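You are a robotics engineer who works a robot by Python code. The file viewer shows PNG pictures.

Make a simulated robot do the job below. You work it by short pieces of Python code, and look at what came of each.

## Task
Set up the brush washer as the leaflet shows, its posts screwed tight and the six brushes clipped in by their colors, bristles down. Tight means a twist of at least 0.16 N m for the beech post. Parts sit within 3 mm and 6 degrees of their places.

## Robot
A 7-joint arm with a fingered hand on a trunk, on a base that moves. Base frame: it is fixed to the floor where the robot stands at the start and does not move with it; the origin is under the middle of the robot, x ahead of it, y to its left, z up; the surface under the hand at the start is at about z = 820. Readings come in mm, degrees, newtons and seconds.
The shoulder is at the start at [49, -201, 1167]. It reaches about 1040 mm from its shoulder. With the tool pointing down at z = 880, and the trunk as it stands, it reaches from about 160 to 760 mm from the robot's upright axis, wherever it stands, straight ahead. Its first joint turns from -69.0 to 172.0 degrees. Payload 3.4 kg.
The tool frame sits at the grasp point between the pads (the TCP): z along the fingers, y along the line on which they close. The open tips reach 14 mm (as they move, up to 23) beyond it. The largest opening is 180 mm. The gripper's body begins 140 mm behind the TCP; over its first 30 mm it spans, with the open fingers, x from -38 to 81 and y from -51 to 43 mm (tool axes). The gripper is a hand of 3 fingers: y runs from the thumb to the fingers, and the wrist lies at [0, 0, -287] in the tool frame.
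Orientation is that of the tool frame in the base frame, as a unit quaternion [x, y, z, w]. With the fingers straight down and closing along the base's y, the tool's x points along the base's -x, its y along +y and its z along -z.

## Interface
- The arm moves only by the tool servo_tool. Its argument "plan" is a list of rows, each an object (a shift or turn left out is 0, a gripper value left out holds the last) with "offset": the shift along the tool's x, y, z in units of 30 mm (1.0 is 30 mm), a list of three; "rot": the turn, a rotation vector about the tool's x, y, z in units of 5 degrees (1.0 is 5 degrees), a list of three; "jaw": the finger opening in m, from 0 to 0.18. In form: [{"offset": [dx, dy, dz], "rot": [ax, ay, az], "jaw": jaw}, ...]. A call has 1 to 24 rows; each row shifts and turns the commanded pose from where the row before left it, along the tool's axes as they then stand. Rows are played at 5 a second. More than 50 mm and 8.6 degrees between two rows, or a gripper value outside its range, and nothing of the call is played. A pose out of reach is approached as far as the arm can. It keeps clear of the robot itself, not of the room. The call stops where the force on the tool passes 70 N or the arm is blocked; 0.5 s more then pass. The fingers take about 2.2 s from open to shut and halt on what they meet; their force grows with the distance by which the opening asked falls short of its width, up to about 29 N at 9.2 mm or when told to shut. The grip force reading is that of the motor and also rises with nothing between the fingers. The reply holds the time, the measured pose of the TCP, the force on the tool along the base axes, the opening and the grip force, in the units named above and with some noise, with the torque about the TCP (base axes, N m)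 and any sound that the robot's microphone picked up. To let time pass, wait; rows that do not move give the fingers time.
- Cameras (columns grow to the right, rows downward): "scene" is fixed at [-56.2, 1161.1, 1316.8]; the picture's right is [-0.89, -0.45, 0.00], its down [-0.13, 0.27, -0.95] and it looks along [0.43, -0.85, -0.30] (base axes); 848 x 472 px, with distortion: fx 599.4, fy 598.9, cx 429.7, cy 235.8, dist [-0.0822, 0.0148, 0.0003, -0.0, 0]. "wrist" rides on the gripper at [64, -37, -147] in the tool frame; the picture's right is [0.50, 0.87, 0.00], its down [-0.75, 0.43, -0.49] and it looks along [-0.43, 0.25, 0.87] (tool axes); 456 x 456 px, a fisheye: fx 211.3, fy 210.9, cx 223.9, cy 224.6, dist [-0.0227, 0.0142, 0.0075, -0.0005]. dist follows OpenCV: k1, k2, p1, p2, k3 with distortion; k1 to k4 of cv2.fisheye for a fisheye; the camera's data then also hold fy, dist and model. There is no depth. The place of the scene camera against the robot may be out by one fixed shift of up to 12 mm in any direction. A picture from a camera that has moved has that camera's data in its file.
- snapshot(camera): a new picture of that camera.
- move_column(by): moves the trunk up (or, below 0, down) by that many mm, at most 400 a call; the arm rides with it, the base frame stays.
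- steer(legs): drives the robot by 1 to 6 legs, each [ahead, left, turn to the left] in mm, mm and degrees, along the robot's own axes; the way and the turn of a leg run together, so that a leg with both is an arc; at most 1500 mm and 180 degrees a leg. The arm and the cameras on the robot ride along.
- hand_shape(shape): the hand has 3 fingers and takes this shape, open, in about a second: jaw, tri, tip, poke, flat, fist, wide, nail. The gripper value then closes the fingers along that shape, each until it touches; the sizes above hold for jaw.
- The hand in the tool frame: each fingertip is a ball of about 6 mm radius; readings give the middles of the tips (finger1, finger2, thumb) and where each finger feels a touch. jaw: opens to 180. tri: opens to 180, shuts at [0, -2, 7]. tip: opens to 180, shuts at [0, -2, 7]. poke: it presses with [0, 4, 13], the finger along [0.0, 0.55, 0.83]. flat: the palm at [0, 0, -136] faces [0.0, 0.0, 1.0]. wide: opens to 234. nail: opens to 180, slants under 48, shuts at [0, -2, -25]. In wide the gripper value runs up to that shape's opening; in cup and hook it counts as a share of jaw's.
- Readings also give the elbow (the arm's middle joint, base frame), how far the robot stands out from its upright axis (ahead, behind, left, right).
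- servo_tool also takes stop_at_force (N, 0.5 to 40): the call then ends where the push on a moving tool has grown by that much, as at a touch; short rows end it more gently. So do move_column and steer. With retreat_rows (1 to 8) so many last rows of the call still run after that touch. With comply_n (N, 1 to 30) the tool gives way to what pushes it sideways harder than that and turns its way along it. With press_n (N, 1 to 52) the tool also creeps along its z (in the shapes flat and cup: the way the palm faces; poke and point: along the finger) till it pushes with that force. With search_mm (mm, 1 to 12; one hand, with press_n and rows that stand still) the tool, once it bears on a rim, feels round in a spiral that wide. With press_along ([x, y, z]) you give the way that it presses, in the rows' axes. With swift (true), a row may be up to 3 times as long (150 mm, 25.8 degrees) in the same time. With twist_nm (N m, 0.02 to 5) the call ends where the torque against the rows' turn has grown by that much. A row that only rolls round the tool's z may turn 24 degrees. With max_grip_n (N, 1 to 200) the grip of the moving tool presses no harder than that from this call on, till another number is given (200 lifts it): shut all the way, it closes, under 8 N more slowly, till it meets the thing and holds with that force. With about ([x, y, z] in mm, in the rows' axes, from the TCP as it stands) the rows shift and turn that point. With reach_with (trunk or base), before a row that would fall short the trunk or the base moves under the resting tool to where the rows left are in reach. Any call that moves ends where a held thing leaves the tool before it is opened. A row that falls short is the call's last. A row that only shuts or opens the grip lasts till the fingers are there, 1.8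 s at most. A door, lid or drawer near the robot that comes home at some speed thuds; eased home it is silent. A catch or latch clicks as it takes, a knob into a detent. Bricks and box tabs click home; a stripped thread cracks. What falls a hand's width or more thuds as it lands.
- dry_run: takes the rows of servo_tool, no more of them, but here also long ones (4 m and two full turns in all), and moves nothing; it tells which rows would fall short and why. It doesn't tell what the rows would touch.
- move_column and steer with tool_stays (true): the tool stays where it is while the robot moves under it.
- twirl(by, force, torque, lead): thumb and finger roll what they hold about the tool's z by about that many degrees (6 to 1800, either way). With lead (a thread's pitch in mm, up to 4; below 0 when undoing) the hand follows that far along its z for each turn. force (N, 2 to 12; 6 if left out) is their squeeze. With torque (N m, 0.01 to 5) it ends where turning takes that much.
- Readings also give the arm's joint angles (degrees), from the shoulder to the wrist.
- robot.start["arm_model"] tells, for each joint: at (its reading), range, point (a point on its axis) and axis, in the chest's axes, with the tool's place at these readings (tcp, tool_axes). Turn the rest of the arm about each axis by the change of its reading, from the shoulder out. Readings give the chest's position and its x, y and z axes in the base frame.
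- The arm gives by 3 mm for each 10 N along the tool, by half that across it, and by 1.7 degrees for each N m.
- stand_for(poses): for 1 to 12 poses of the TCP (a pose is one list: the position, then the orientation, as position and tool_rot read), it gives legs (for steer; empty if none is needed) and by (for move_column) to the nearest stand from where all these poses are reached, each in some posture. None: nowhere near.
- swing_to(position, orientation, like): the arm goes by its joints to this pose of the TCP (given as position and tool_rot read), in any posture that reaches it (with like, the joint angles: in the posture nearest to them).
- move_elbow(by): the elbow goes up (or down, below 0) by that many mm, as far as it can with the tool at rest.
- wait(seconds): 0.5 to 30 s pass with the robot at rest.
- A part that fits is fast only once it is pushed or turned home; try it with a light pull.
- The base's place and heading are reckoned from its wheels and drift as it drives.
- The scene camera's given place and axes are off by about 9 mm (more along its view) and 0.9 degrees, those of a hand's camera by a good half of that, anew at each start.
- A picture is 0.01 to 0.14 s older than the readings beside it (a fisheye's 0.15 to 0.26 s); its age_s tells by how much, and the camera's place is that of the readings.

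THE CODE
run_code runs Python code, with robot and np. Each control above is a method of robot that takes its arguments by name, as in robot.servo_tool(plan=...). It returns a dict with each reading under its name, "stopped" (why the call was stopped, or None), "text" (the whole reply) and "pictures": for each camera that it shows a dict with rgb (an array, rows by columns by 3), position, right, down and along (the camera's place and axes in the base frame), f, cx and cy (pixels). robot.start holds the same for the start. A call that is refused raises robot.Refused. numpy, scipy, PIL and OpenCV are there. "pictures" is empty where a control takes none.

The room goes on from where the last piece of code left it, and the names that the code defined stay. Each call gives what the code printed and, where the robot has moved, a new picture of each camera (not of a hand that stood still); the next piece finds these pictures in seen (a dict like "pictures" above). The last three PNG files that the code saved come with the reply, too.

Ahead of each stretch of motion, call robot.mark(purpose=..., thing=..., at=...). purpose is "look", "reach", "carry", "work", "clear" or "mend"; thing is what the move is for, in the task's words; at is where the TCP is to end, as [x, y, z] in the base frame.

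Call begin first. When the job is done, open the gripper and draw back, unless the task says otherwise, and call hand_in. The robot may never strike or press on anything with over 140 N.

Request:
begin()

```text
The code runs in /workdir/runs/start0.
time_s: 0.0
position: [521.3, -58.8, 1120.0]
tool_rot: [-0.001, 1.0, 0.001, -0.001]
force: [0.4, -0.6, 0.7]
wrist_torque: [0.0, -0.01, -0.01]
opening: 180.1
gripper_force: 0.1
shape: jaw
fingertips: [[82.3, 47.7, 6.6], [-82.9, 48.3, 6.2], [-0.4, -96.0, 7.0]]
joint angles: [106.8, 28.9, -65.4, 106.9, 109.6, -115.2, -5.4]
elbow: [388.7, -358.1, 1249.6]
trunk travel left (down, up): [-275.0, 267.0]
robot x, y, heading: [-2.4, 0.3, -0.2]
stands out: [613.0, 256.0, 238.0, 442.0]
chest position: [33.4, -2.9, 1168.9]
chest axes: [[0.995, 0.0003, -0.0994], [0.0, 1.0, 0.0032], [0.0994, -0.0032, 0.995]]
at 0 s; pictures: scene, wrist
```

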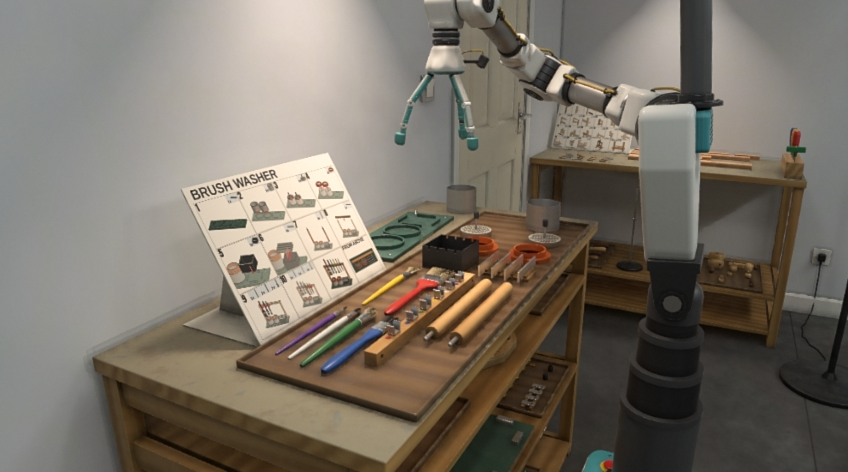

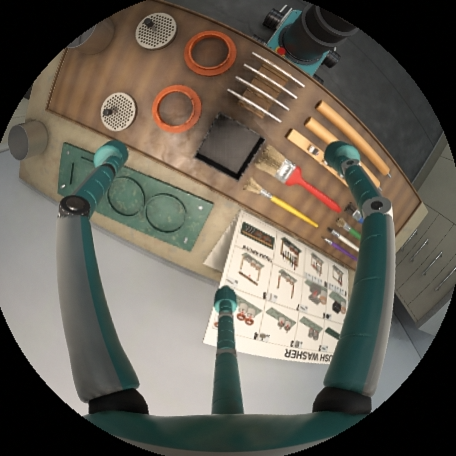

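```python
import cv2, json
from PIL import Image
st=robot.start
print(st.keys())
for k,v in st.items():
    if k not in('pictures','text'): print(k,v)
for c,p in st['pictures'].items():
    print(c,{k:v for k,v in p.items() if k!='rgb'})
def crop(img,x0,y0,x1,y1,s,name):
    im=Image.fromarray(img[y0:y1,x0:x1]).resize((int((x1-x0)*s),int((y1-y0)*s)),Image.LANCZOS); im.save(name)
S=st['pictures']['scene']['rgb'];W=st['pictures']['wrist']['rgb']
crop(S,170,140,400,350,5,'a.png')
crop(S,250,170,610,420,4,'b.png')
crop(W,0,0,456,456,3,'c.png')
```

```text
dict_keys(['stopped', 'text', 'time_s', 'position', 'tool_rot', 'force', 'wrist_torque', 'opening', 'gripper_force', 'shape', 'fingertips', 'joint angles', 'elbow', 'trunk travel left (down, up)', 'robot x, y, heading', 'stands out', 'chest position', 'chest axes', 'pictures', 'arm_model'])
stopped None
time_s 0.0
position [521.3, -58.8, 1120.0]
tool_rot [-0.001, 1.0, 0.001, -0.001]
force [0.4, -0.6, 0.7]
wrist_torque [0.0, -0.01, -0.01]
opening 180.1
gripper_force 0.1
shape jaw
fingertips [[82.3, 47.7, 6.6], [-82.9, 48.3, 6.2], [-0.4, -96.0, 7.0]]
joint angles [106.8, 28.9, -65.4, 106.9, 109.6, -115.2, -5.4]
elbow [388.7, -358.1, 1249.6]
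trunk travel left (down, up) [-275.0, 267.0]
robot x, y, heading [-2.4, 0.3, -0.2]
stands out [613.0, 256.0, 238.0, 442.0]
chest position [33.4, -2.9, 1168.9]
chest axes [[0.995, 0.0003, -0.0994], [0.0, 1.0, 0.0032], [0.0994, -0.0032, 0.995]]
arm_model {'at': [106.76, 28.88, -65.35, 106.9, 109.63, -115.18, -5.44], 'range': [[-66.0, 170.0], [-23.0, 147.0], [-147.0, 147.0], [2.0, 144.0], [-164.0, 164.0], [-115.0, 115.0], [-172.0, 172.0]], 'point': [[15.6, -122.3, 0.7], [15.6, -197.2, 0.9], [112.3, -252.9, 30.6], [347.4, -357.2, 116.7], [380.7, -261.9, 178.0], [456.6, -50.0, 288.0], [462.2, -50.3, 233.3]], 'axis': [[-0.0003, -1.0, 0.0032], [0.2918, -0.0032, -0.9565], [0.8374, -0.4824, 0.2571], [-0.458, -0.3624, 0.8118], [0.0421, 0.9033, 0.427], [0.9902, -0.0947, 0.1025], [0.1024, -0.0056, -0.9947]], 'slides': [False, False, False, False, False, False, False], 'tcp': [486.0, -51.6, 2.3], 'tool_axes': [[-0.9947, -0.0002, -0.1024], [0.0004, 1.0, -0.0056], [0.1024, -0.0056, -0.9947]]}
scene {'position': array([ -56.2, 1161.1, 1316.8]), 'right': array([-0.894 , -0.4481,  0.    ]), 'down': array([-0.134 ,  0.2673, -0.9543]), 'along': array([ 0.4276, -0.8531, -0.299 ]), 'f': 599.4, 'cx': 429.7, 'cy': 235.8, 'fy': 598.9, 'dist': array([-0.0822,  0.0148,  0.0003, -0.    ,  0.    ]), 'model': 'radial', 'age_s': 0.115}
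wrist {'position': array([ 458. ,  -96.8, 1266.8]), 'right': array([-0.4985,  0.8669,  0.0018]), 'down': array([0.7547, 0.4329, 0.4931]), 'along': array([ 0.4266,  0.2471, -0.87  ]), 'f': 211.3, 'cx': 223.9, 'cy': 224.6, 'fy': 210.9, 'dist': array([-0.0227,  0.0142,  0.0075, -0.0005]), 'model': 'fisheye', 'age_s': 0.228}
at 0 s; pictures: a.png, b.png, c.png
```

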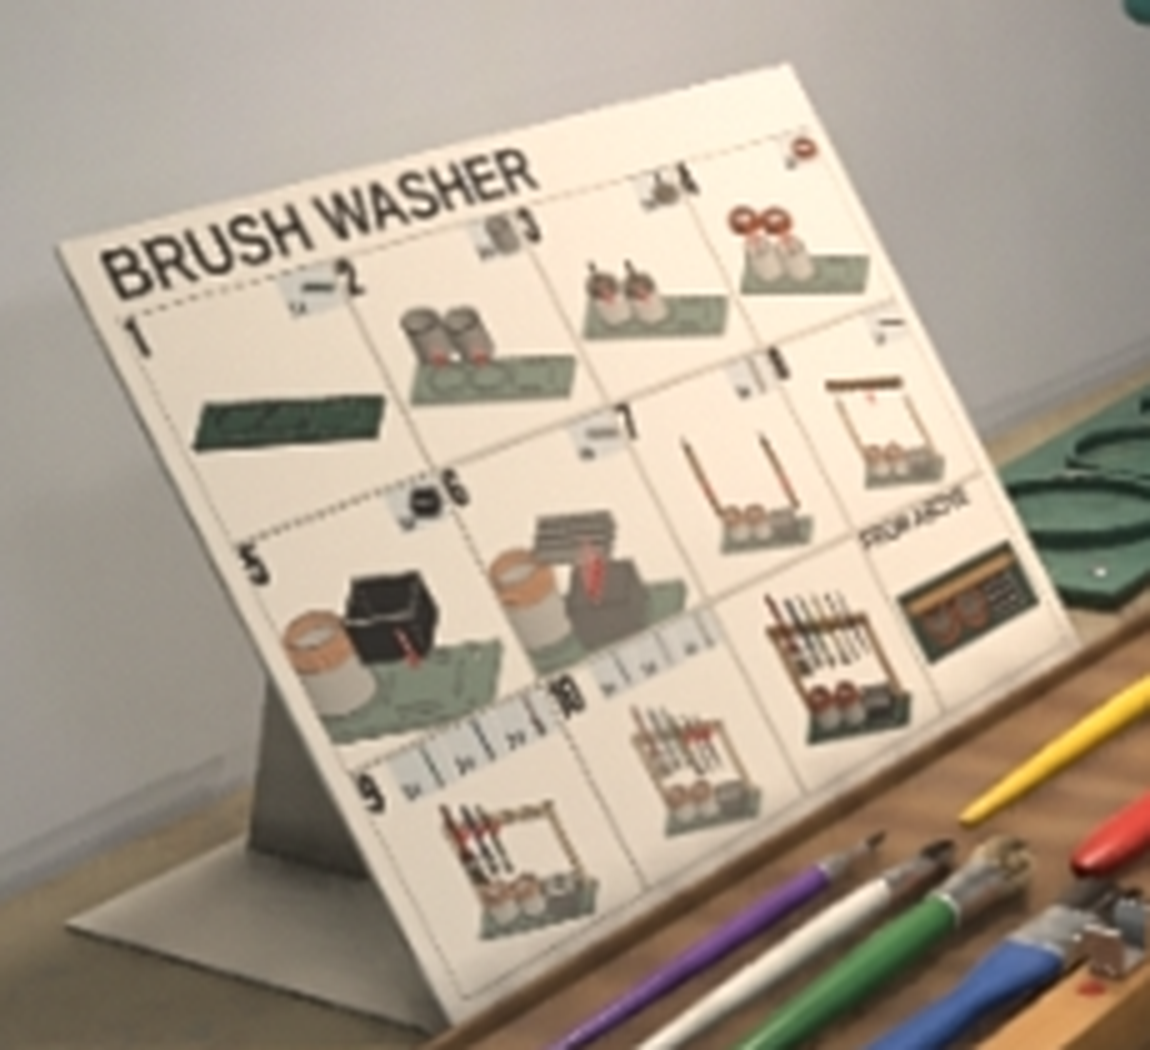

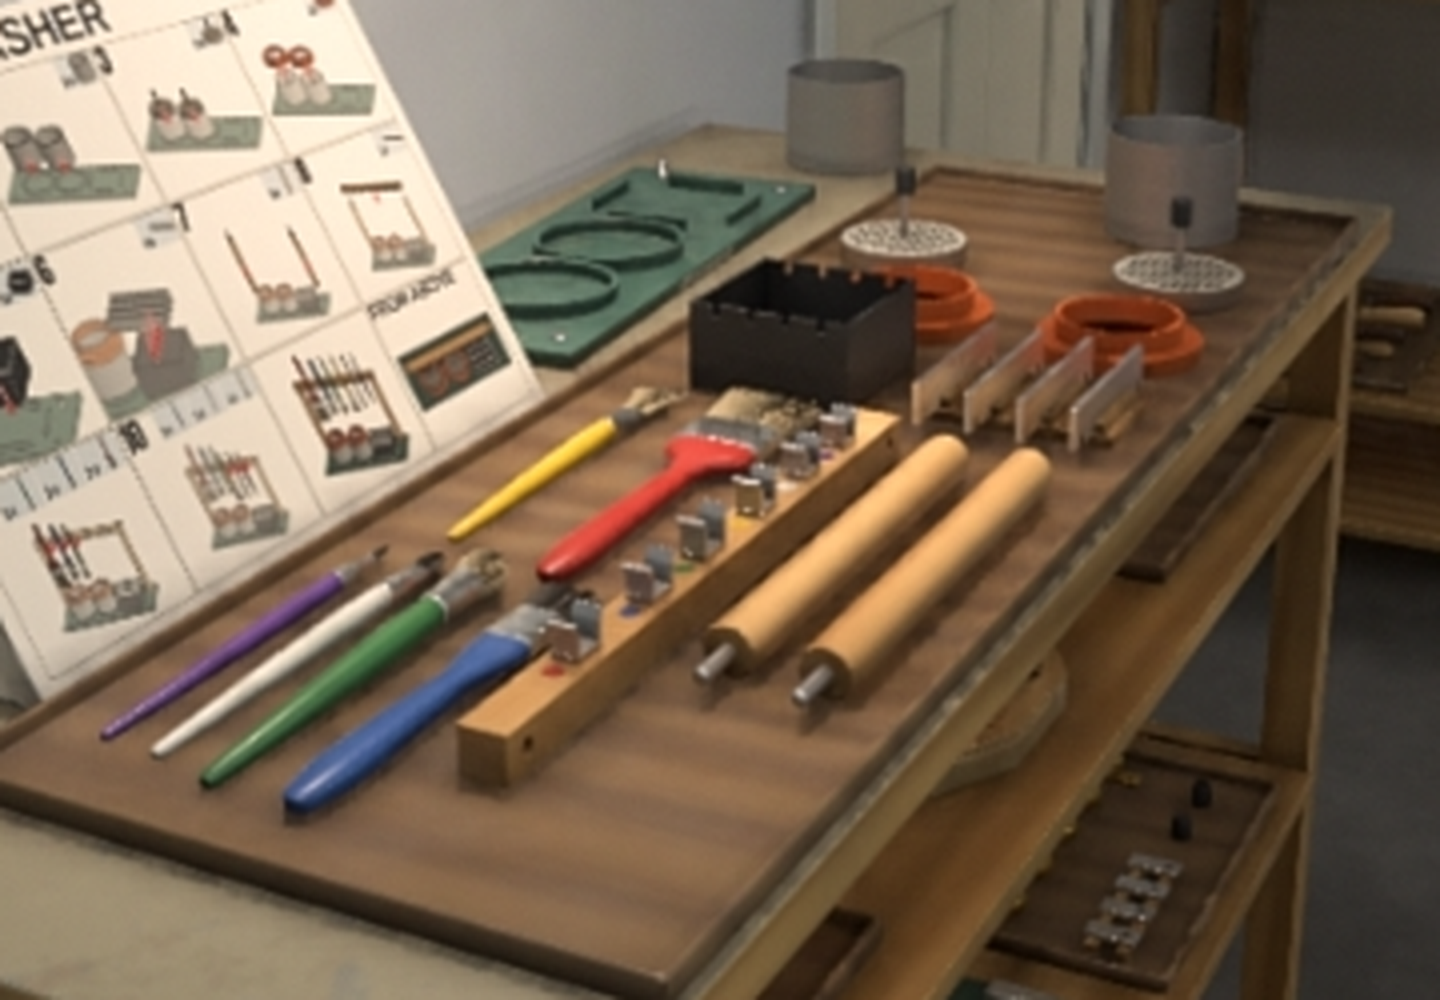

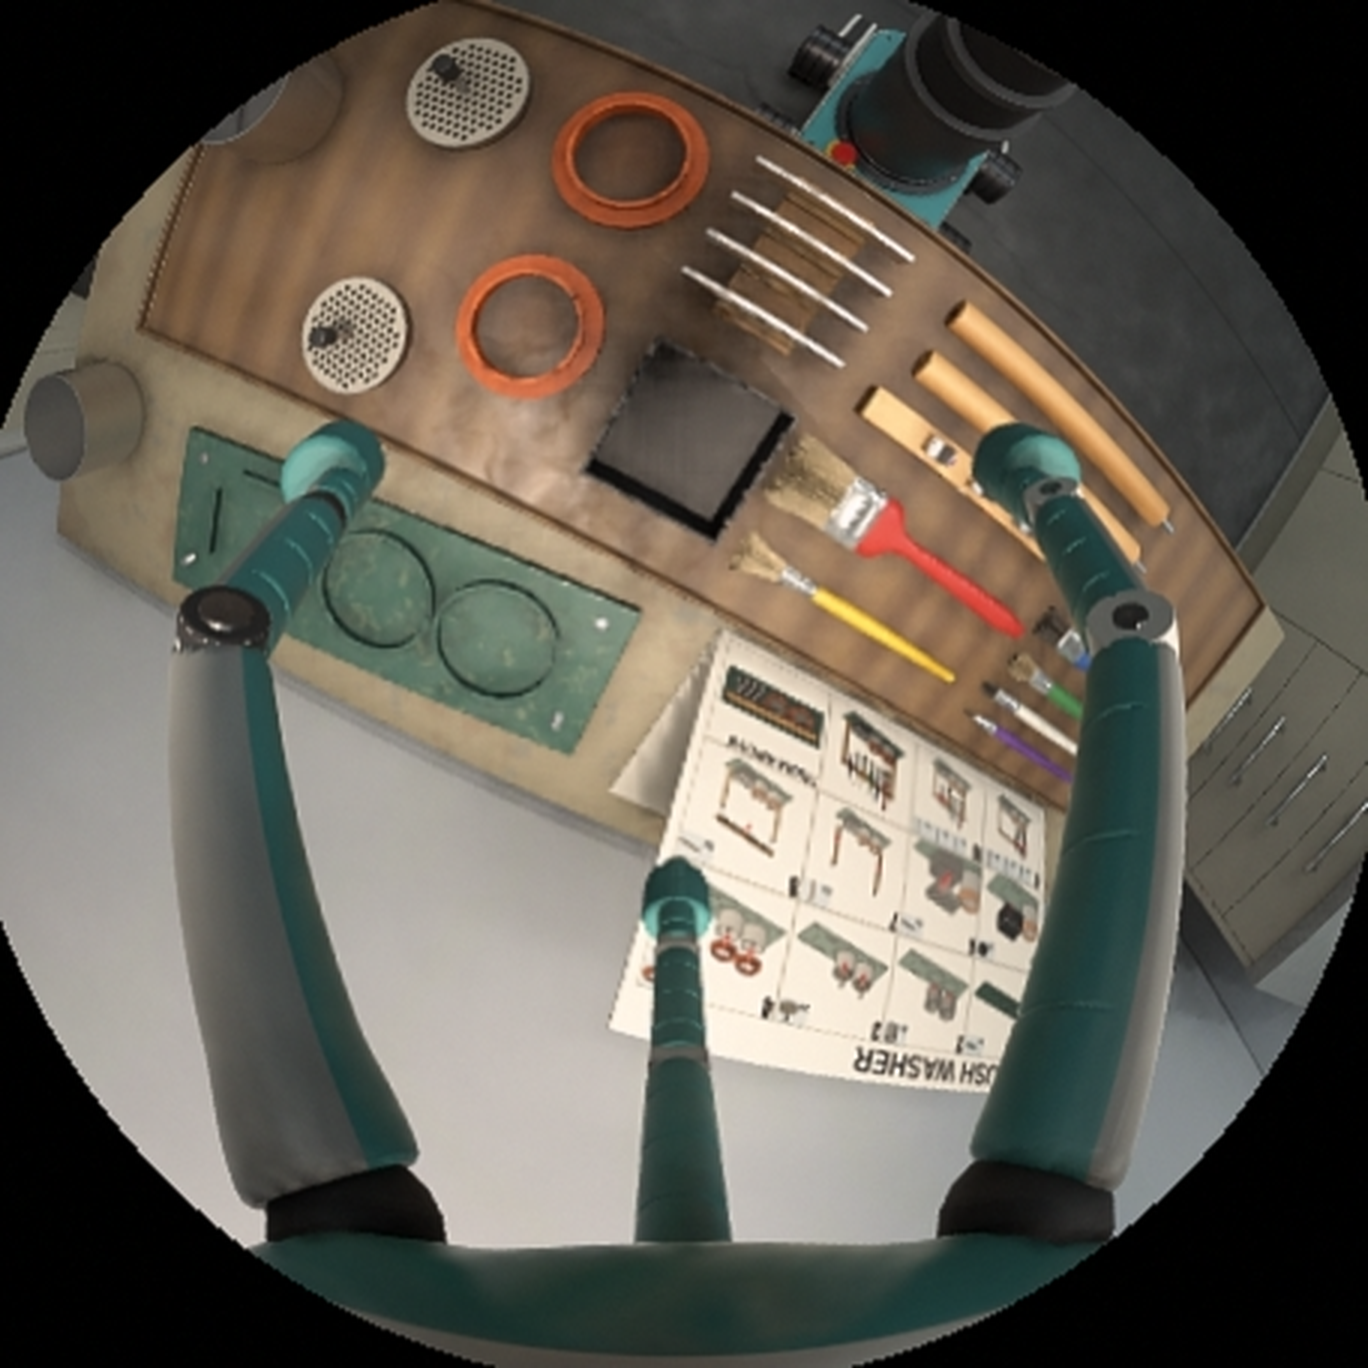

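```python
from scipy.spatial.transform import Rotation as Rot
import time
def avg(cam,n=8):
    acc=None;ps=[]
    for i in range(n):
        p=robot.snapshot(camera=cam)['pictures'][cam]
        acc=p['rgb'].astype(float) if acc is None else acc+p['rgb']
        ps.append(p)
    q=dict(p); q['rgb']=np.clip(acc/n+.5,0,255).astype(np.uint8)
    for k in('position','right','down','along'): q[k]=np.mean([x[k] for x in ps],0)
    return q
def camR(p):
    R=np.array([p['right'],p['down'],p['along']],float)
    u,s,vt=np.linalg.svd(R); return u@vt
def proj(p,P):
    P=np.asarray(P,float); sh=P.shape[:-1]
    c=(P.reshape(-1,3)-p['position'])@camR(p).T
    d=p['dist']
    if p['model']=='fisheye':
        r=np.hypot(c[:,0],c[:,1])+1e-12; th=np.arctan2(r,c[:,2])
        td=th*(1+d[0]*th**2+d[1]*th**4+d[2]*th**6+d[3]*th**8)
        x=c[:,0]/r*td;y=c[:,1]/r*td
    else:
        a=c[:,0]/c[:,2];b=c[:,1]/c[:,2];r2=a*a+b*b
        k=1+d[0]*r2+d[1]*r2**2+d[4]*r2**3
        x=a*k+2*d[2]*a*b+d[3]*(r2+2*a*a); y=b*k+d[2]*(r2+2*b*b)+2*d[3]*a*b
    return np.stack([p['f']*x+p['cx'],p['fy']*y+p['cy']],-1).reshape(*sh,2)
def ray(p,uv):
    x=(uv[0]-p['cx'])/p['f'];y=(uv[1]-p['cy'])/p['fy'];d=p['dist']
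    if p['model']=='fisheye':
        td=np.hypot(x,y)+1e-12;th=td
        for i in range(30): th=td/(1+d[0]*th**2+d[1]*th**4+d[2]*th**6+d[3]*th**8)
        c=np.array([x/td*np.sin(th),y/td*np.sin(th),np.cos(th)])
    else:
        a,b=x,y
        for i in range(20):
            r2=a*a+b*b;k=1+d[0]*r2+d[1]*r2**2+d[4]*r2**3
            a,b=(x-2*d[2]*a*b-d[3]*(r2+2*a*a))/k,(y-d[2]*(r2+2*b*b)-2*d[3]*a*b)/k
        c=np.array([a,b,1.]);c/=np.linalg.norm(c)
    return camR(p).T@c
def onz(p,uv,z):
    r=ray(p,uv);t=(z-p['position'][2])/r[2];return p['position']+t*r
def tri(obs):
    A=np.zeros((3,3));b=np.zeros(3)
    for p,uv in obs:
        r=ray(p,uv);M=np.eye(3)-np.outer(r,r);A+=M;b+=M@p['position']
    X=np.linalg.solve(A,b)
    return X,[np.round(proj(p,X)-np.array(uv),1) for p,uv in obs]
def warp(p,O,U,V,w,h):
    jj,ii=np.meshgrid(np.arange(w),np.arange(h))
    P=np.array(O,float)+jj[...,None]*np.array(U,float)+ii[...,None]*np.array(V,float)
    m=proj(p,P).astype(np.float32)
    return cv2.remap(p['rgb'],m[...,0],m[...,1],cv2.INTER_CUBIC)
def ortho(p,z,x0,x1,y0,y1,s,name,grid=50,gam=1.0):
    # picture: up=+x, left=+y
    w=int((y1-y0)*s);h=int((x1-x0)*s)
    im=warp(p,[x1,y1,z],[0,-1/s,0],[-1/s,0,0],w,h).copy()
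    if gam!=1: im=(255*(im/255.)**gam).astype(np.uint8)
    if grid:
        ov=im.copy()
        for x in range(int(np.ceil(x0/grid))*grid,int(x1)+1,grid):
            r=int(round((x1-x)*s));cv2.line(ov,(0,r),(w,r),(0,255,255),1);cv2.putText(im,str(x),(2,r-2),0,0.45,(255,255,0),1);cv2.putText(ov,str(x),(2,r-2),0,0.45,(255,255,0),1)
        for y in range(int(np.ceil(y0/grid))*grid,int(y1)+1,grid):
            c=int(round((y1-y)*s));cv2.line(ov,(c,0),(c,h),(0,255,255),1);cv2.putText(im,str(y),(c+2,12),0,0.45,(255,255,0),1);cv2.putText(ov,str(y),(c+2,12),0,0.45,(255,255,0),1)
        im=cv2.addWeighted(im,0.75,ov,0.25,0)
    if name: Image.fromarray(im).save(name)
    return im
t=time.time()
S0=avg('scene',16);W0=avg('wrist',16)
print(time.time()-t)
ortho(W0,825,220,850,-650,650,1.3,'a.png')
ortho(S0,825,220,850,-650,650,1.3,'b.png')
src=np.float32([[181.5,188.5],[328,152.5],[386,269],[259,346]])
dst=np.float32([[0,0],[1600,0],[1600,1200],[0,1200]])
H=cv2.getPerspectiveTransform(src,dst)
Image.fromarray(cv2.warpPerspective(S0['rgb'],H,(1600,1200),flags=cv2.INTER_LANCZOS4)).save('c.png')
```

```text
13.317282438278198
at 0 s; pictures: a.png, b.png, c.png
```

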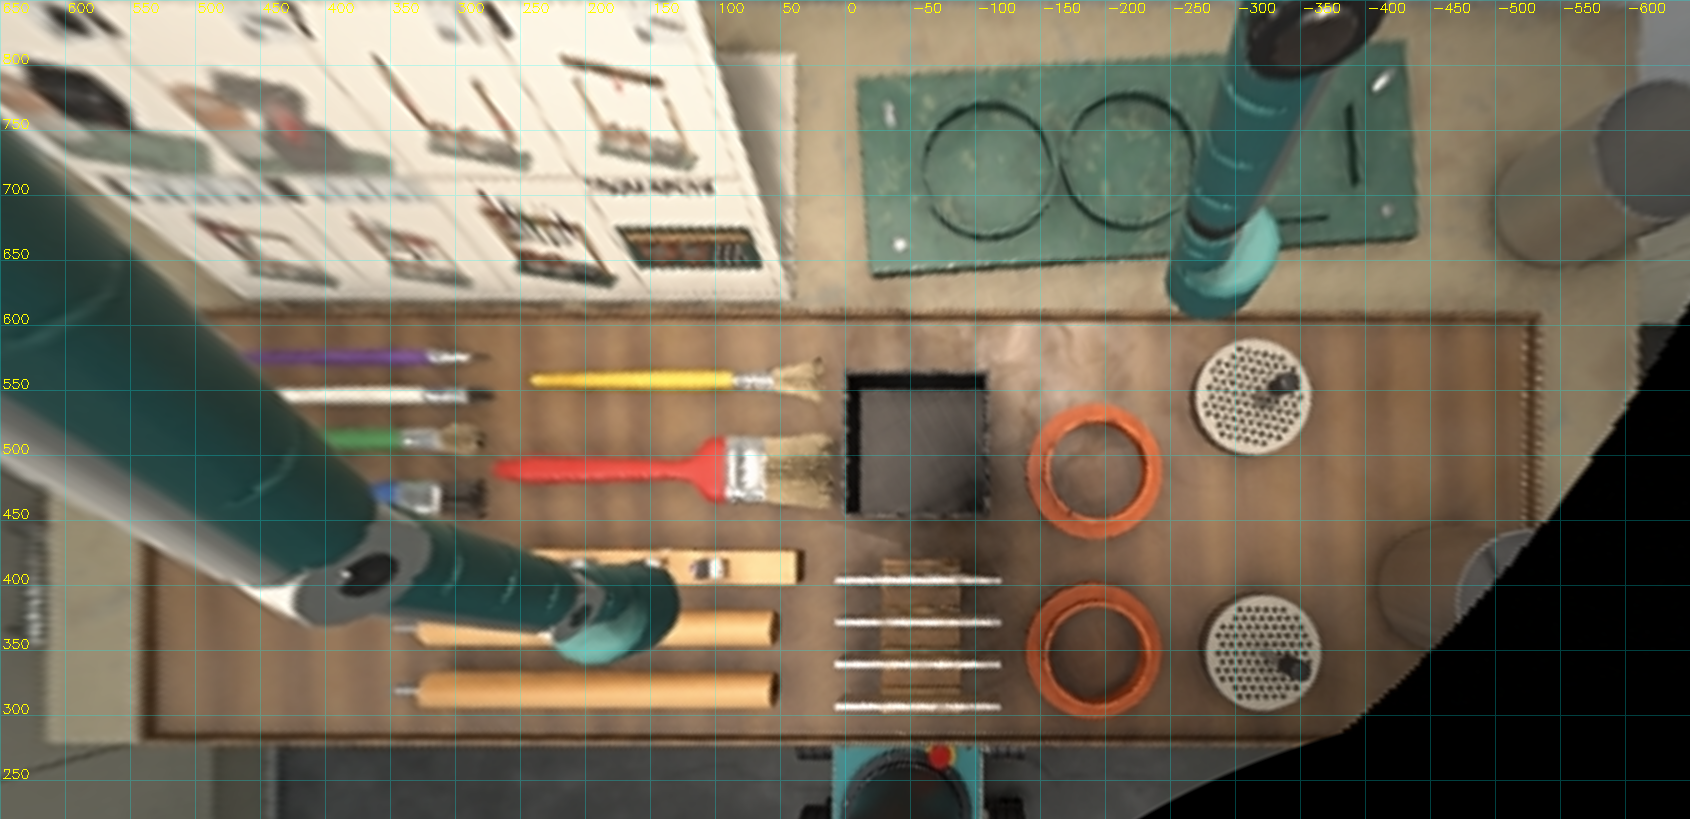

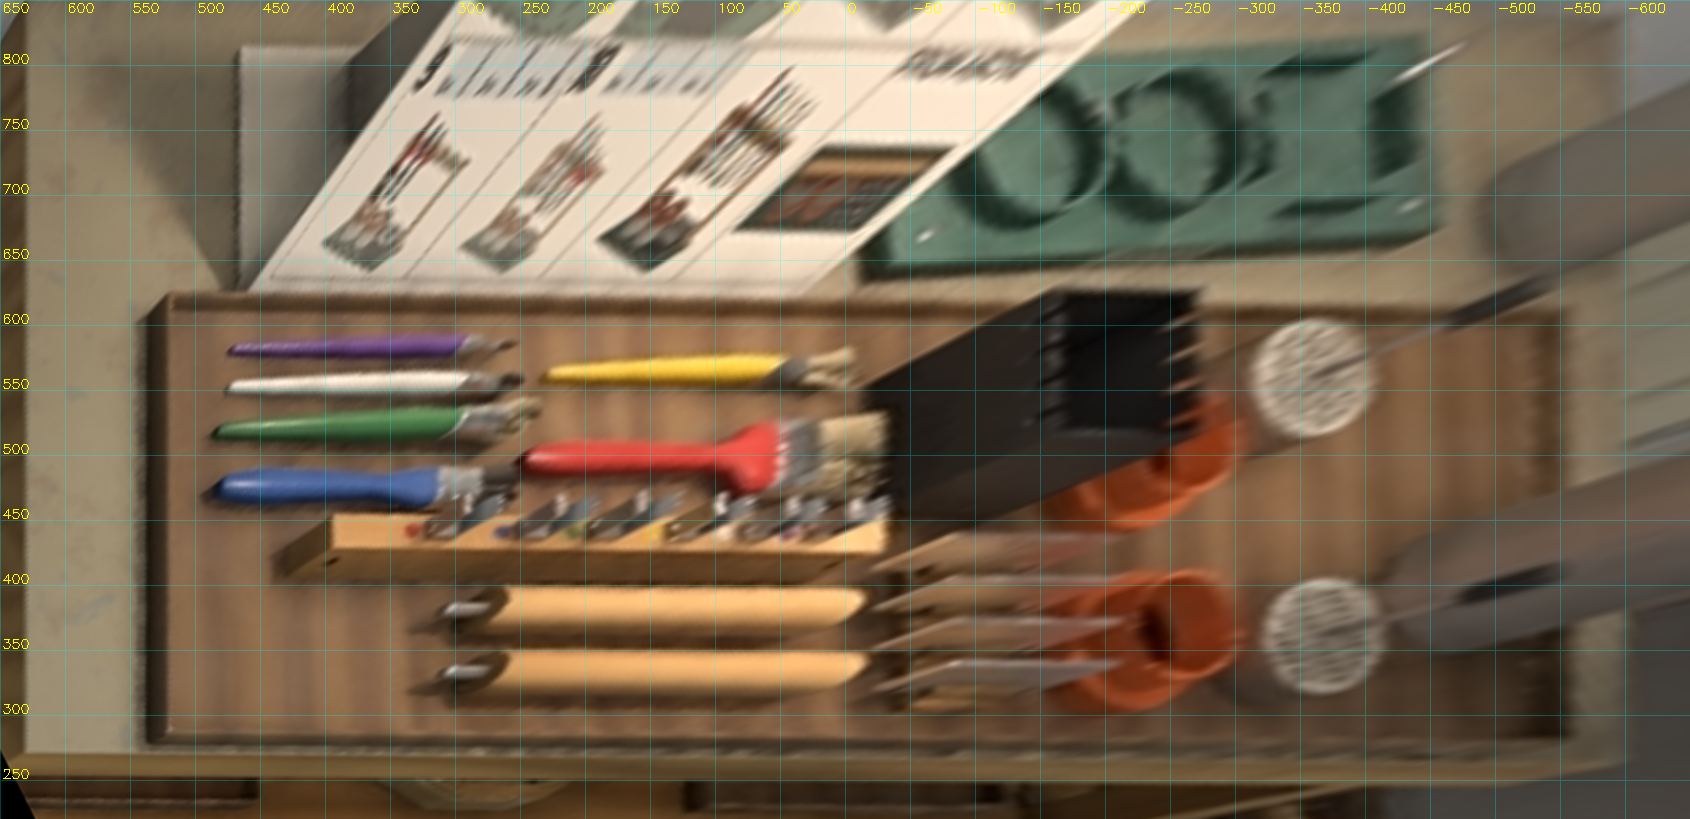

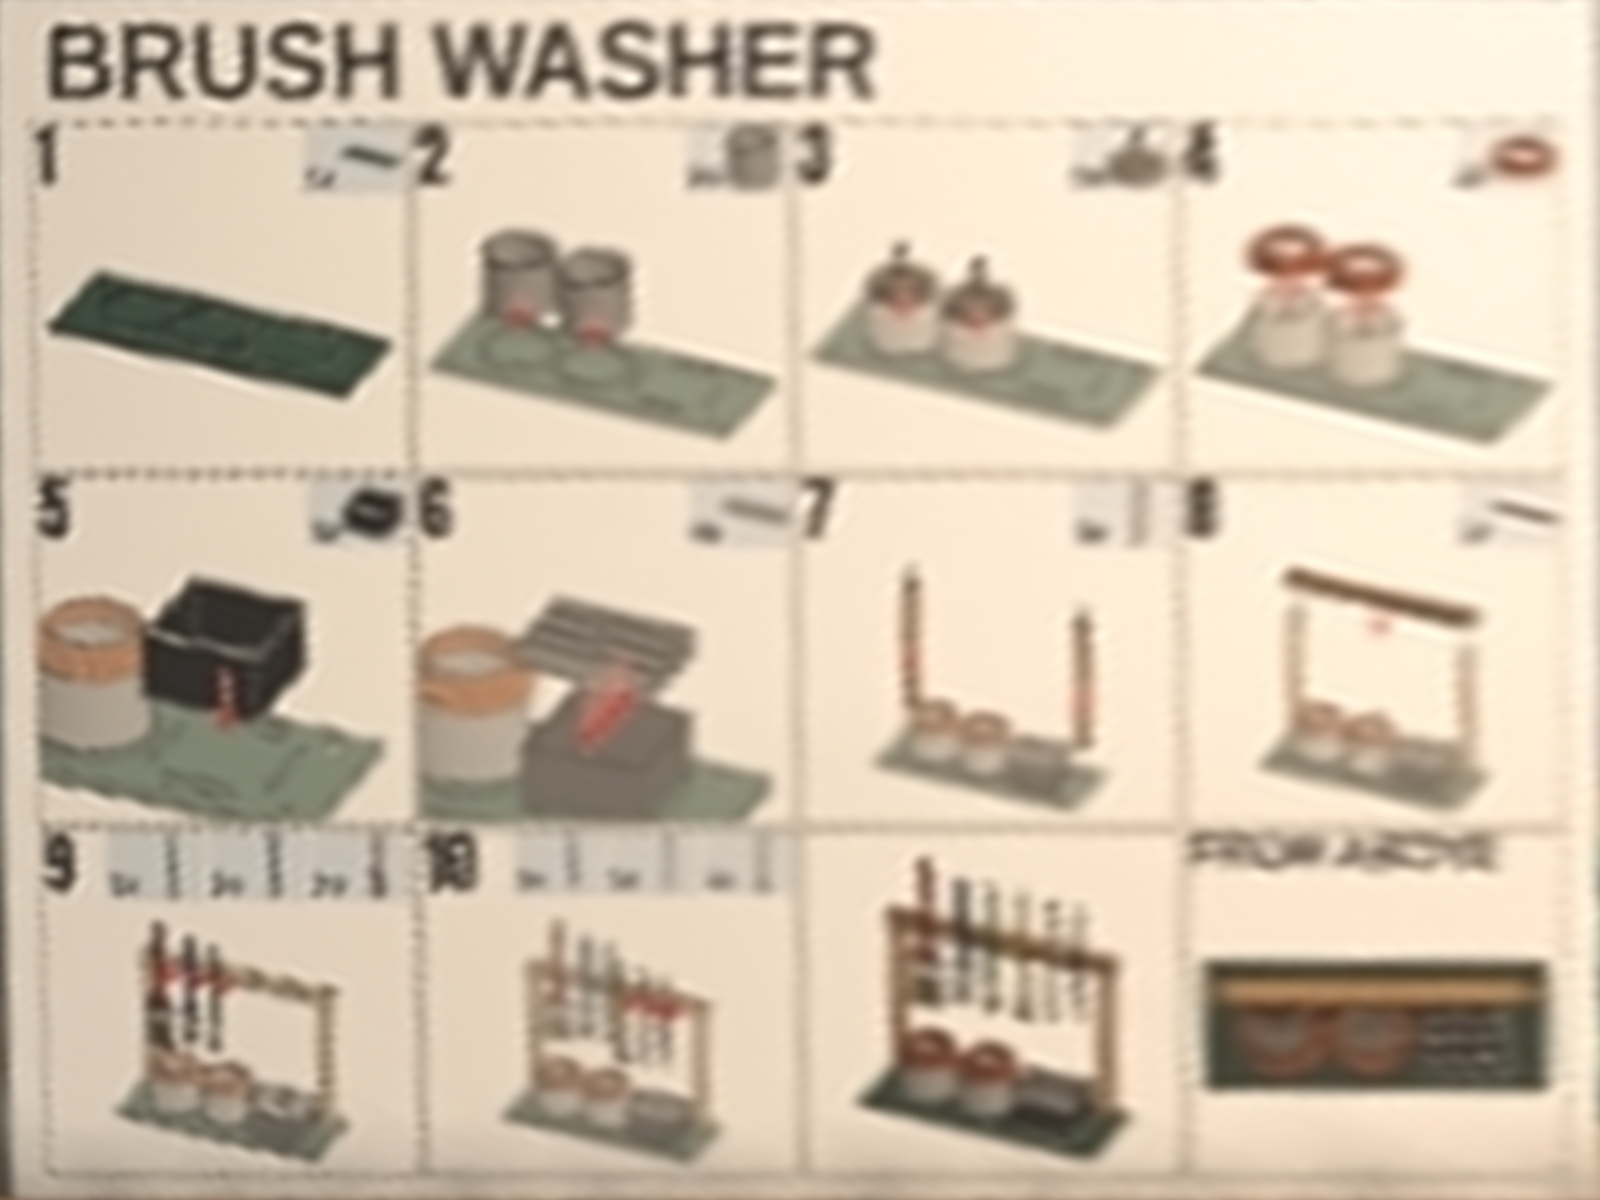

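```python
def sb(u,v): return (250+u/4-.5+.125,170+v/4-.5+.125)
def wc(u,v): return (u/3-1/3,v/3-1/3)
pairs={'estop':((606,463),wc(845,153)),'knob1':(sb(906,172),wc(318,337)),'knob2':(sb(1182,202),wc(443,66)),
'sieve1':(sb(905,238),wc(356,335)),'sieve2':(sb(1179,271),wc(468,92)),
'cupAtop':(sb(846,70),wc(53,424)),'studR top':(sb(662,163),wc(186,563)),'screwL':(sb(560,338),wc(601,623)),'screwR':(sb(780,189),wc(205,458)),
'col1top':(sb(915,280),wc(526,322)),'col2top':(sb(1120,313),wc(627,152)),'yellow end':(sb(450,536),wc(955,679)),'red end':(sb(542,574),wc(1025,635)),
'pin1':(sb(800,700),wc(1171,532)),'tubc1':(sb(692,303),wc(714,540)),'tubc2':(sb(848,323),wc(795,416)),'tubc3':(sb(914,279),wc(660,338)),'tubc4':(sb(770,258),wc(583,470)),
'slat4a':(sb(1072,403),wc(913,259)),'slat4b':(sb(1141,346),wc(757,157)),'slat1a':(sb(916,382),wc(843,364)),'slat1b':(sb(993,322),wc(683,269))}
for k,(a,b) in pairs.items():
    X,e=tri([(S0,a),(W0,b)]);print(k,X.round(0),e)
ortho(W0,250,-350,450,-400,400,1.2,'a.png')
crop(S0['rgb'],420,170,620,300,7,'b.png')
crop(S0['rgb'],380,0,848,472,2.5,'c.png')
for P in ([690,-540,880],[718,-110,880],[735,-330,880],[765,-35,1100],[785,-410,1100],[570,400,835],[320,200,835]):
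    print(P,robot.stand_for(poses=[P+[0,1,0,0]])['text'])
```

```text
estop [ 89. -48. 405.] [array([ 1. , -0.3]), array([-0.1,  0.5])]
knob1 [ 540. -307.  888.] [array([-0.8, -0. ]), array([ 0. , -1.1])]
knob2 [ 350. -314.  888.] [array([-1.2,  0.5]), array([-0. , -1.7])]
sieve1 [ 538. -302.  843.] [array([-0.8, -0. ]), array([ 0.1, -1. ])]
sieve2 [ 349. -313.  841.] [array([-1.4,  0.5]), array([ 0. , -1.7])]
cupAtop [ 687. -545.  896.] [array([0.1, 0. ]), array([0. , 0.1])]
studR top [ 778. -402.  844.] [array([-0.3, -0.2]), array([ 0. , -0.4])]
screwL [659. -43. 832.] [array([-0.2, -0.1]), array([ 0. , -0.2])]
screwR [ 683. -410.  833.] [array([-0.5, -0.1]), array([ 0. , -0.6])]
col1top [ 483. -188.  853.] [array([-0.4,  0. ]), array([ 0.1, -0.5])]
col2top [ 350. -190.  849.] [array([-1.1,  0.3]), array([ 0.2, -1.4])]
yellow end [556. 239. 830.] [array([0.3, 0.1]), array([-0. ,  0.3])]
red end [487. 266. 835.] [array([0.1, 0. ]), array([-0. ,  0.1])]
pin1 [323. 332. 838.] [array([-1. , -0.1]), array([ 0.2, -0.6])]
tubc1 [550. -13. 879.] [array([0.3, 0.1]), array([-0.1,  0.4])]
tubc2 [453. -14. 882.] [array([-0.5, -0. ]), array([ 0.1, -0.6])]
tubc3 [ 453. -107.  881.] [array([-0.9, -0. ]), array([ 0.2, -1.2])]
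tubc4 [ 547. -108.  881.] [array([-0.6, -0.1]), array([ 0.1, -0.8])]
slat4a [317.  -1. 860.] [array([-0.9,  0.2]), array([ 0.2, -0.9])]
slat4b [ 315. -118.  856.] [array([-1. ,  0.3]), array([ 0.2, -1.1])]
slat1a [406.  -1. 858.] [array([-0.5, -0. ]), array([ 0.1, -0.5])]
slat1b [ 406. -118.  858.] [array([-1. ,  0.1]), array([ 0.2, -1.1])]
[690, -540, 880] legs: [[0.0, -225.0, 0.0]]
by: -200.0
[718, -110, 880] legs: []
by: -200.0
[735, -330, 880] legs: [[0.0, -75.0, 0.0]]
by: -200.0
[765, -35, 1100] legs: [[0.0, 0.0, 90.0]]
by: 100.0
[785, -410, 1100] legs: [[0.0, -300.0, 0.0], [0.0, 0.0, 90.0]]
by: 200.0
[570, 400, 835] legs: [[0.0, 300.0, 0.0]]
by: 0.0
[320, 200, 835] legs: []
by: 0.0
at 0 s; pictures: scene, wrist, a.png, b.png, c.png
```

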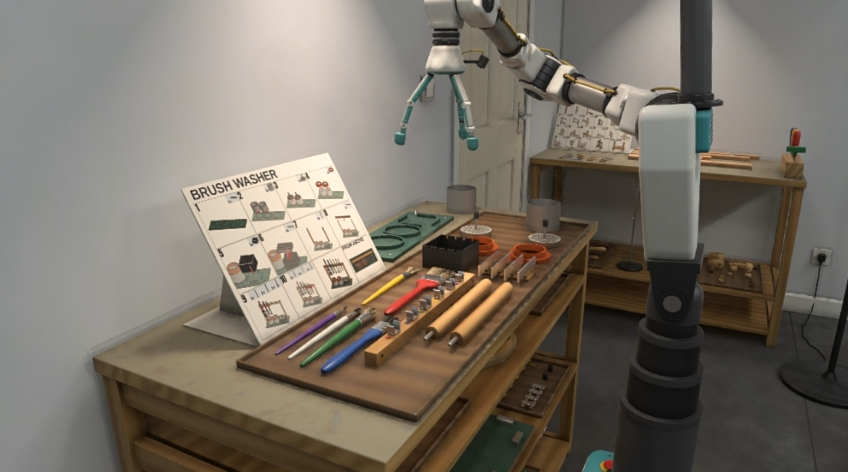

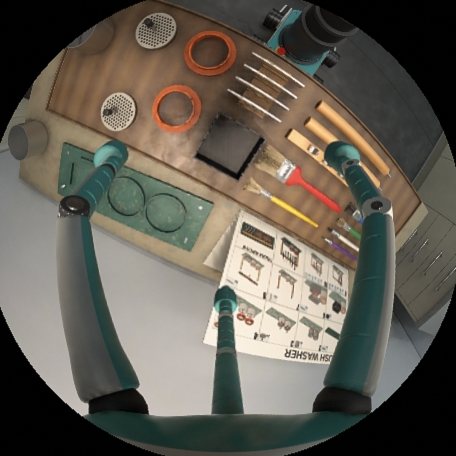

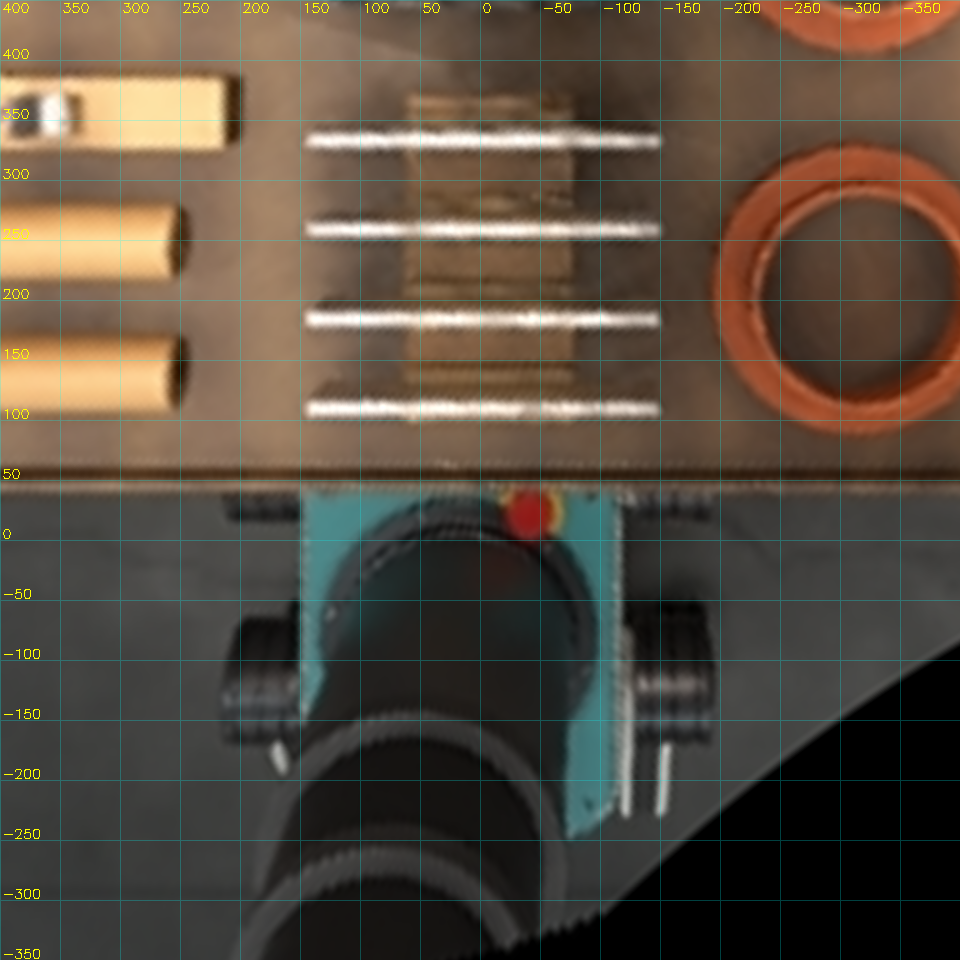

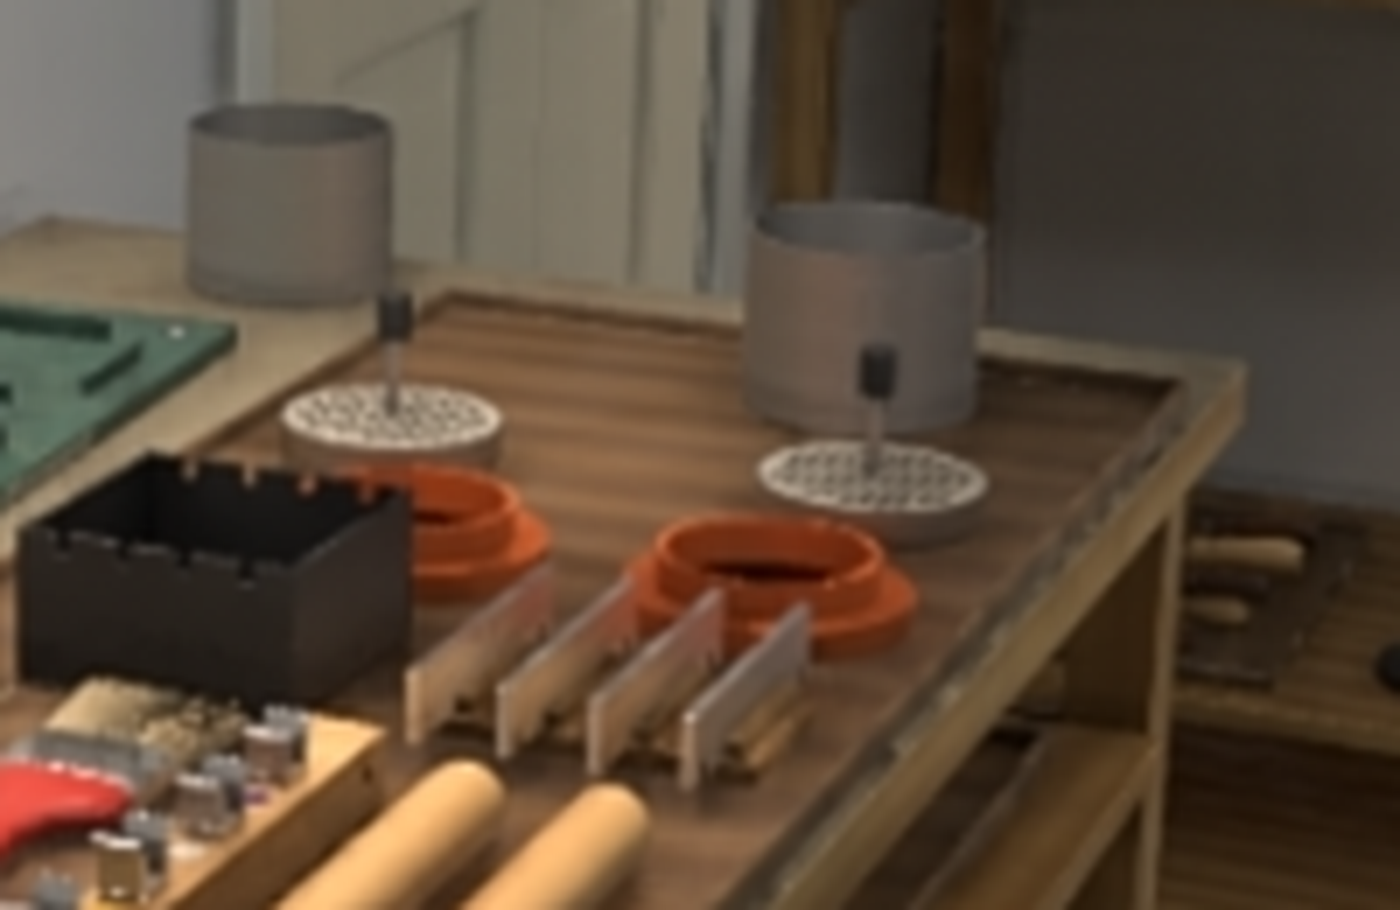

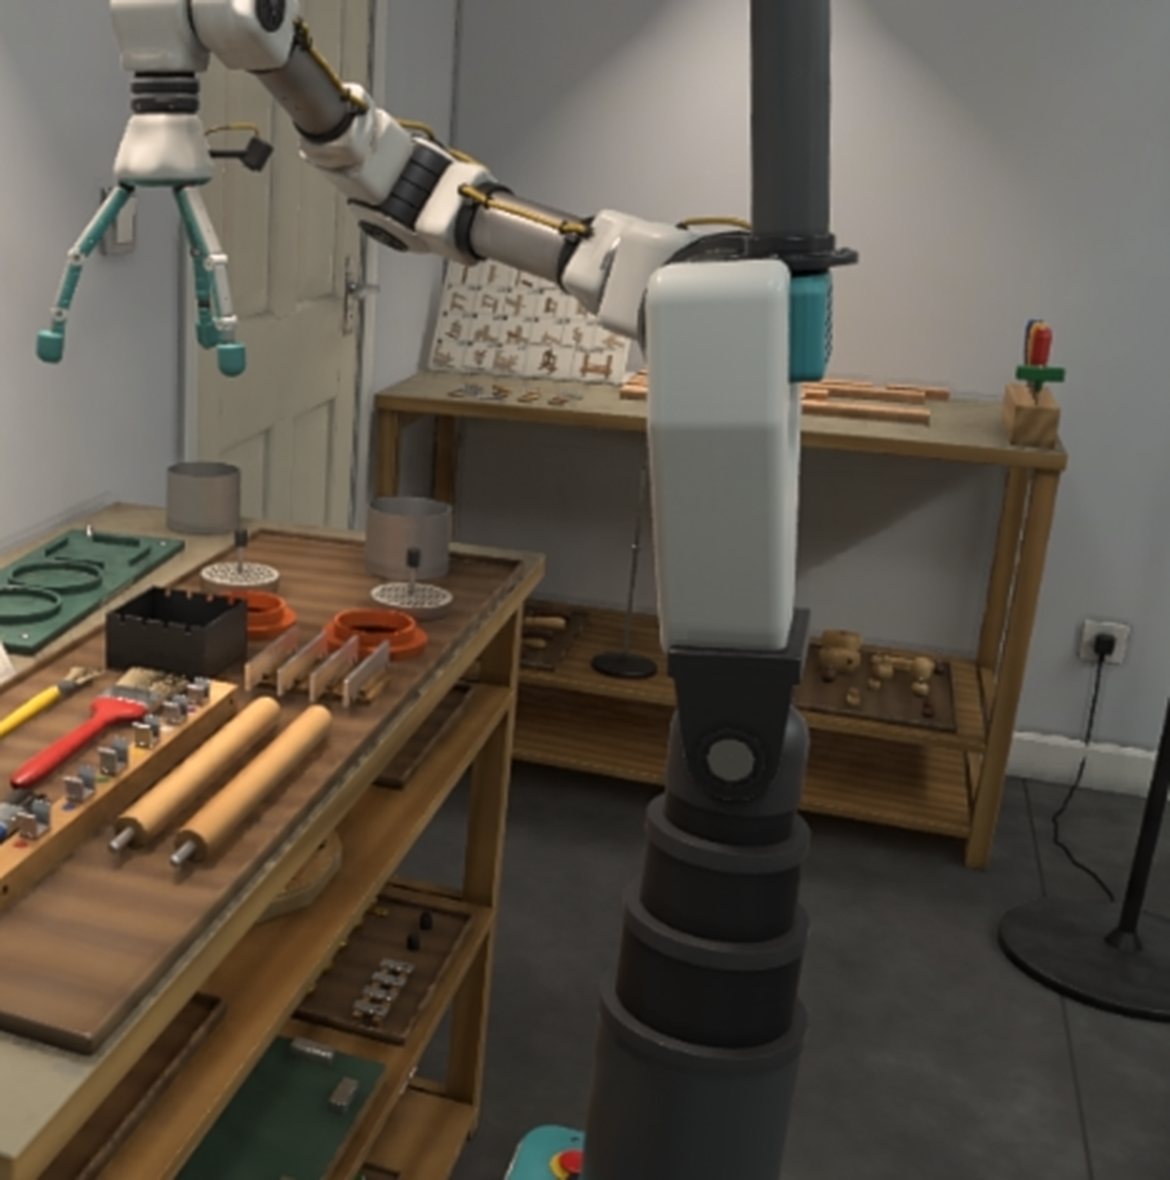

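```python
AM=st['arm_model']
_at=np.array(AM['at']);_pt=np.array(AM['point']);_ax=np.array(AM['axis']);_ax/=np.linalg.norm(_ax,axis=1)[:,None]
RNG=np.array(AM['range'])
def fk_c(q):
    R=np.eye(3);t=np.zeros(3);pts=[];axs=[]
    for i in range(7):
        a=R@_ax[i];p=R@_pt[i]+t;pts.append(p);axs.append(a)
        Ri=Rot.from_rotvec(a*np.radians(q[i]-_at[i])).as_matrix()
        R=Ri@R;t=Ri@(t-p)+p
    return R@np.array(AM['tcp'])+t,R@np.array(AM['tool_axes']).T,np.array(pts),np.array(axs)
def fk(q,cp,cA):
    C=np.array(cA).T;p,R,pts,axs=fk_c(q)
    return C@p+cp,C@R,pts@C.T+cp,axs@C.T
print(fk(st['joint angles'],np.array(st['chest position']),st['chest axes']))
def TR(r): return np.array(r['position'],float),Rot.from_quat(r['tool_rot']).as_matrix()
p,R=TR(st)
im=cv2.resize(W0['rgb'],None,fx=3,fy=3,interpolation=cv2.INTER_CUBIC)
im2=cv2.resize(S0['rgb'][40:170,370:510],None,fx=8,fy=8,interpolation=cv2.INTER_CUBIC)
for f in st['fingertips']+[[0,0,0]]:
    X=p+R@np.array(f)
    u=proj(W0,X);cv2.circle(im,tuple(((u+.5)*3-.5).round().astype(int).tolist()),int(6/177*211*3),(255,0,0),1)
    u=proj(S0,X);cv2.circle(im2,tuple(((u-[370,40]+.5)*8-.5).round().astype(int).tolist()),int(6/1330*600*8),(255,0,0),1)
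Image.fromarray(im).save('a.png');Image.fromarray(im2).save('b.png')
for k in range(4):
    print(robot.dry_run(plan=[{'offset':[-(718-521)/30,(-110+59)/30,(1120-[880,940,1000,1050][k])/30]}])['text'])
print(robot.dry_run(plan=[{'offset':[-(690-521)/30,(-545+59)/30,(1120-880)/30]}])['text'])
print(robot.dry_run(plan=[{'offset':[-(400-521)/30,(-455+59)/30,(1120-880)/30]}])['text'])
```

```text
(array([ 517.40702358,  -54.74982423, 1122.7776372 ]), array([[-0.99990191,  0.00125628,  0.00372836],
       [ 0.00123846,  1.0000141 , -0.00346137],
       [-0.0037337 , -0.00348172, -0.99991742]]), array([[  48.99158   , -125.19756   , 1167.6545    ],
       [  49.01148912, -200.0982    , 1167.61383287],
       [ 148.14725625, -255.89952501, 1187.44052724],
       [ 390.5615278 , -360.48151283, 1249.54557173],
       [ 429.81899898, -265.34750914, 1307.48008643],
       [ 516.34765229,  -53.76407881, 1409.97503629],
       [ 516.52171458,  -53.94645631, 1354.99121158]]), array([[ 1.95798989e-05, -1.00000516e+00,  1.38199286e-05],
       [ 1.95944657e-01, -5.16587155e-05, -9.80571718e-01],
       [ 8.58462769e-01, -4.83265314e-01,  1.71595526e-01],
       [-3.75410191e-01, -3.64348914e-01,  8.52201276e-01],
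       [ 8.46576525e-02,  9.02169352e-01,  4.22968831e-01],
       [ 9.95381676e-01, -9.54399090e-02,  4.07303308e-03],
       [ 3.72846621e-03, -3.46146489e-03, -9.99944810e-01]]))
every row is in reach
fingertips at the last pose, as now bent (base frame): [[634.0, -61.0, 874.0], [800.0, -61.0, 874.0], [717.0, -205.0, 874.0]]
every row is in reach
fingertips at the last pose, as now bent (base frame): [[634.0, -61.0, 934.0], [800.0, -61.0, 934.0], [717.0, -205.0, 934.0]]
every row is in reach
fingertips at the last pose, as now bent (base frame): [[634.0, -61.0, 994.0], [800.0, -61.0, 994.0], [717.0, -205.0, 994.0]]
every row is in reach
fingertips at the last pose, as now bent (base frame): [[634.0, -61.0, 1044.0], [800.0, -61.0, 1044.0], [717.0, -205.0, 1044.0]]
every row is in reach
fingertips at the last pose, as now bent (base frame): [[606.0, -496.0, 874.0], [772.0, -496.0, 874.0], [689.0, -640.0, 874.0]]
every row is in reach
fingertips at the last pose, as now bent (base frame): [[316.0, -406.0, 874.0], [482.0, -406.0, 874.0], [399.0, -550.0, 874.0]]
at 0 s; pictures: scene, wrist, a.png, b.png
```

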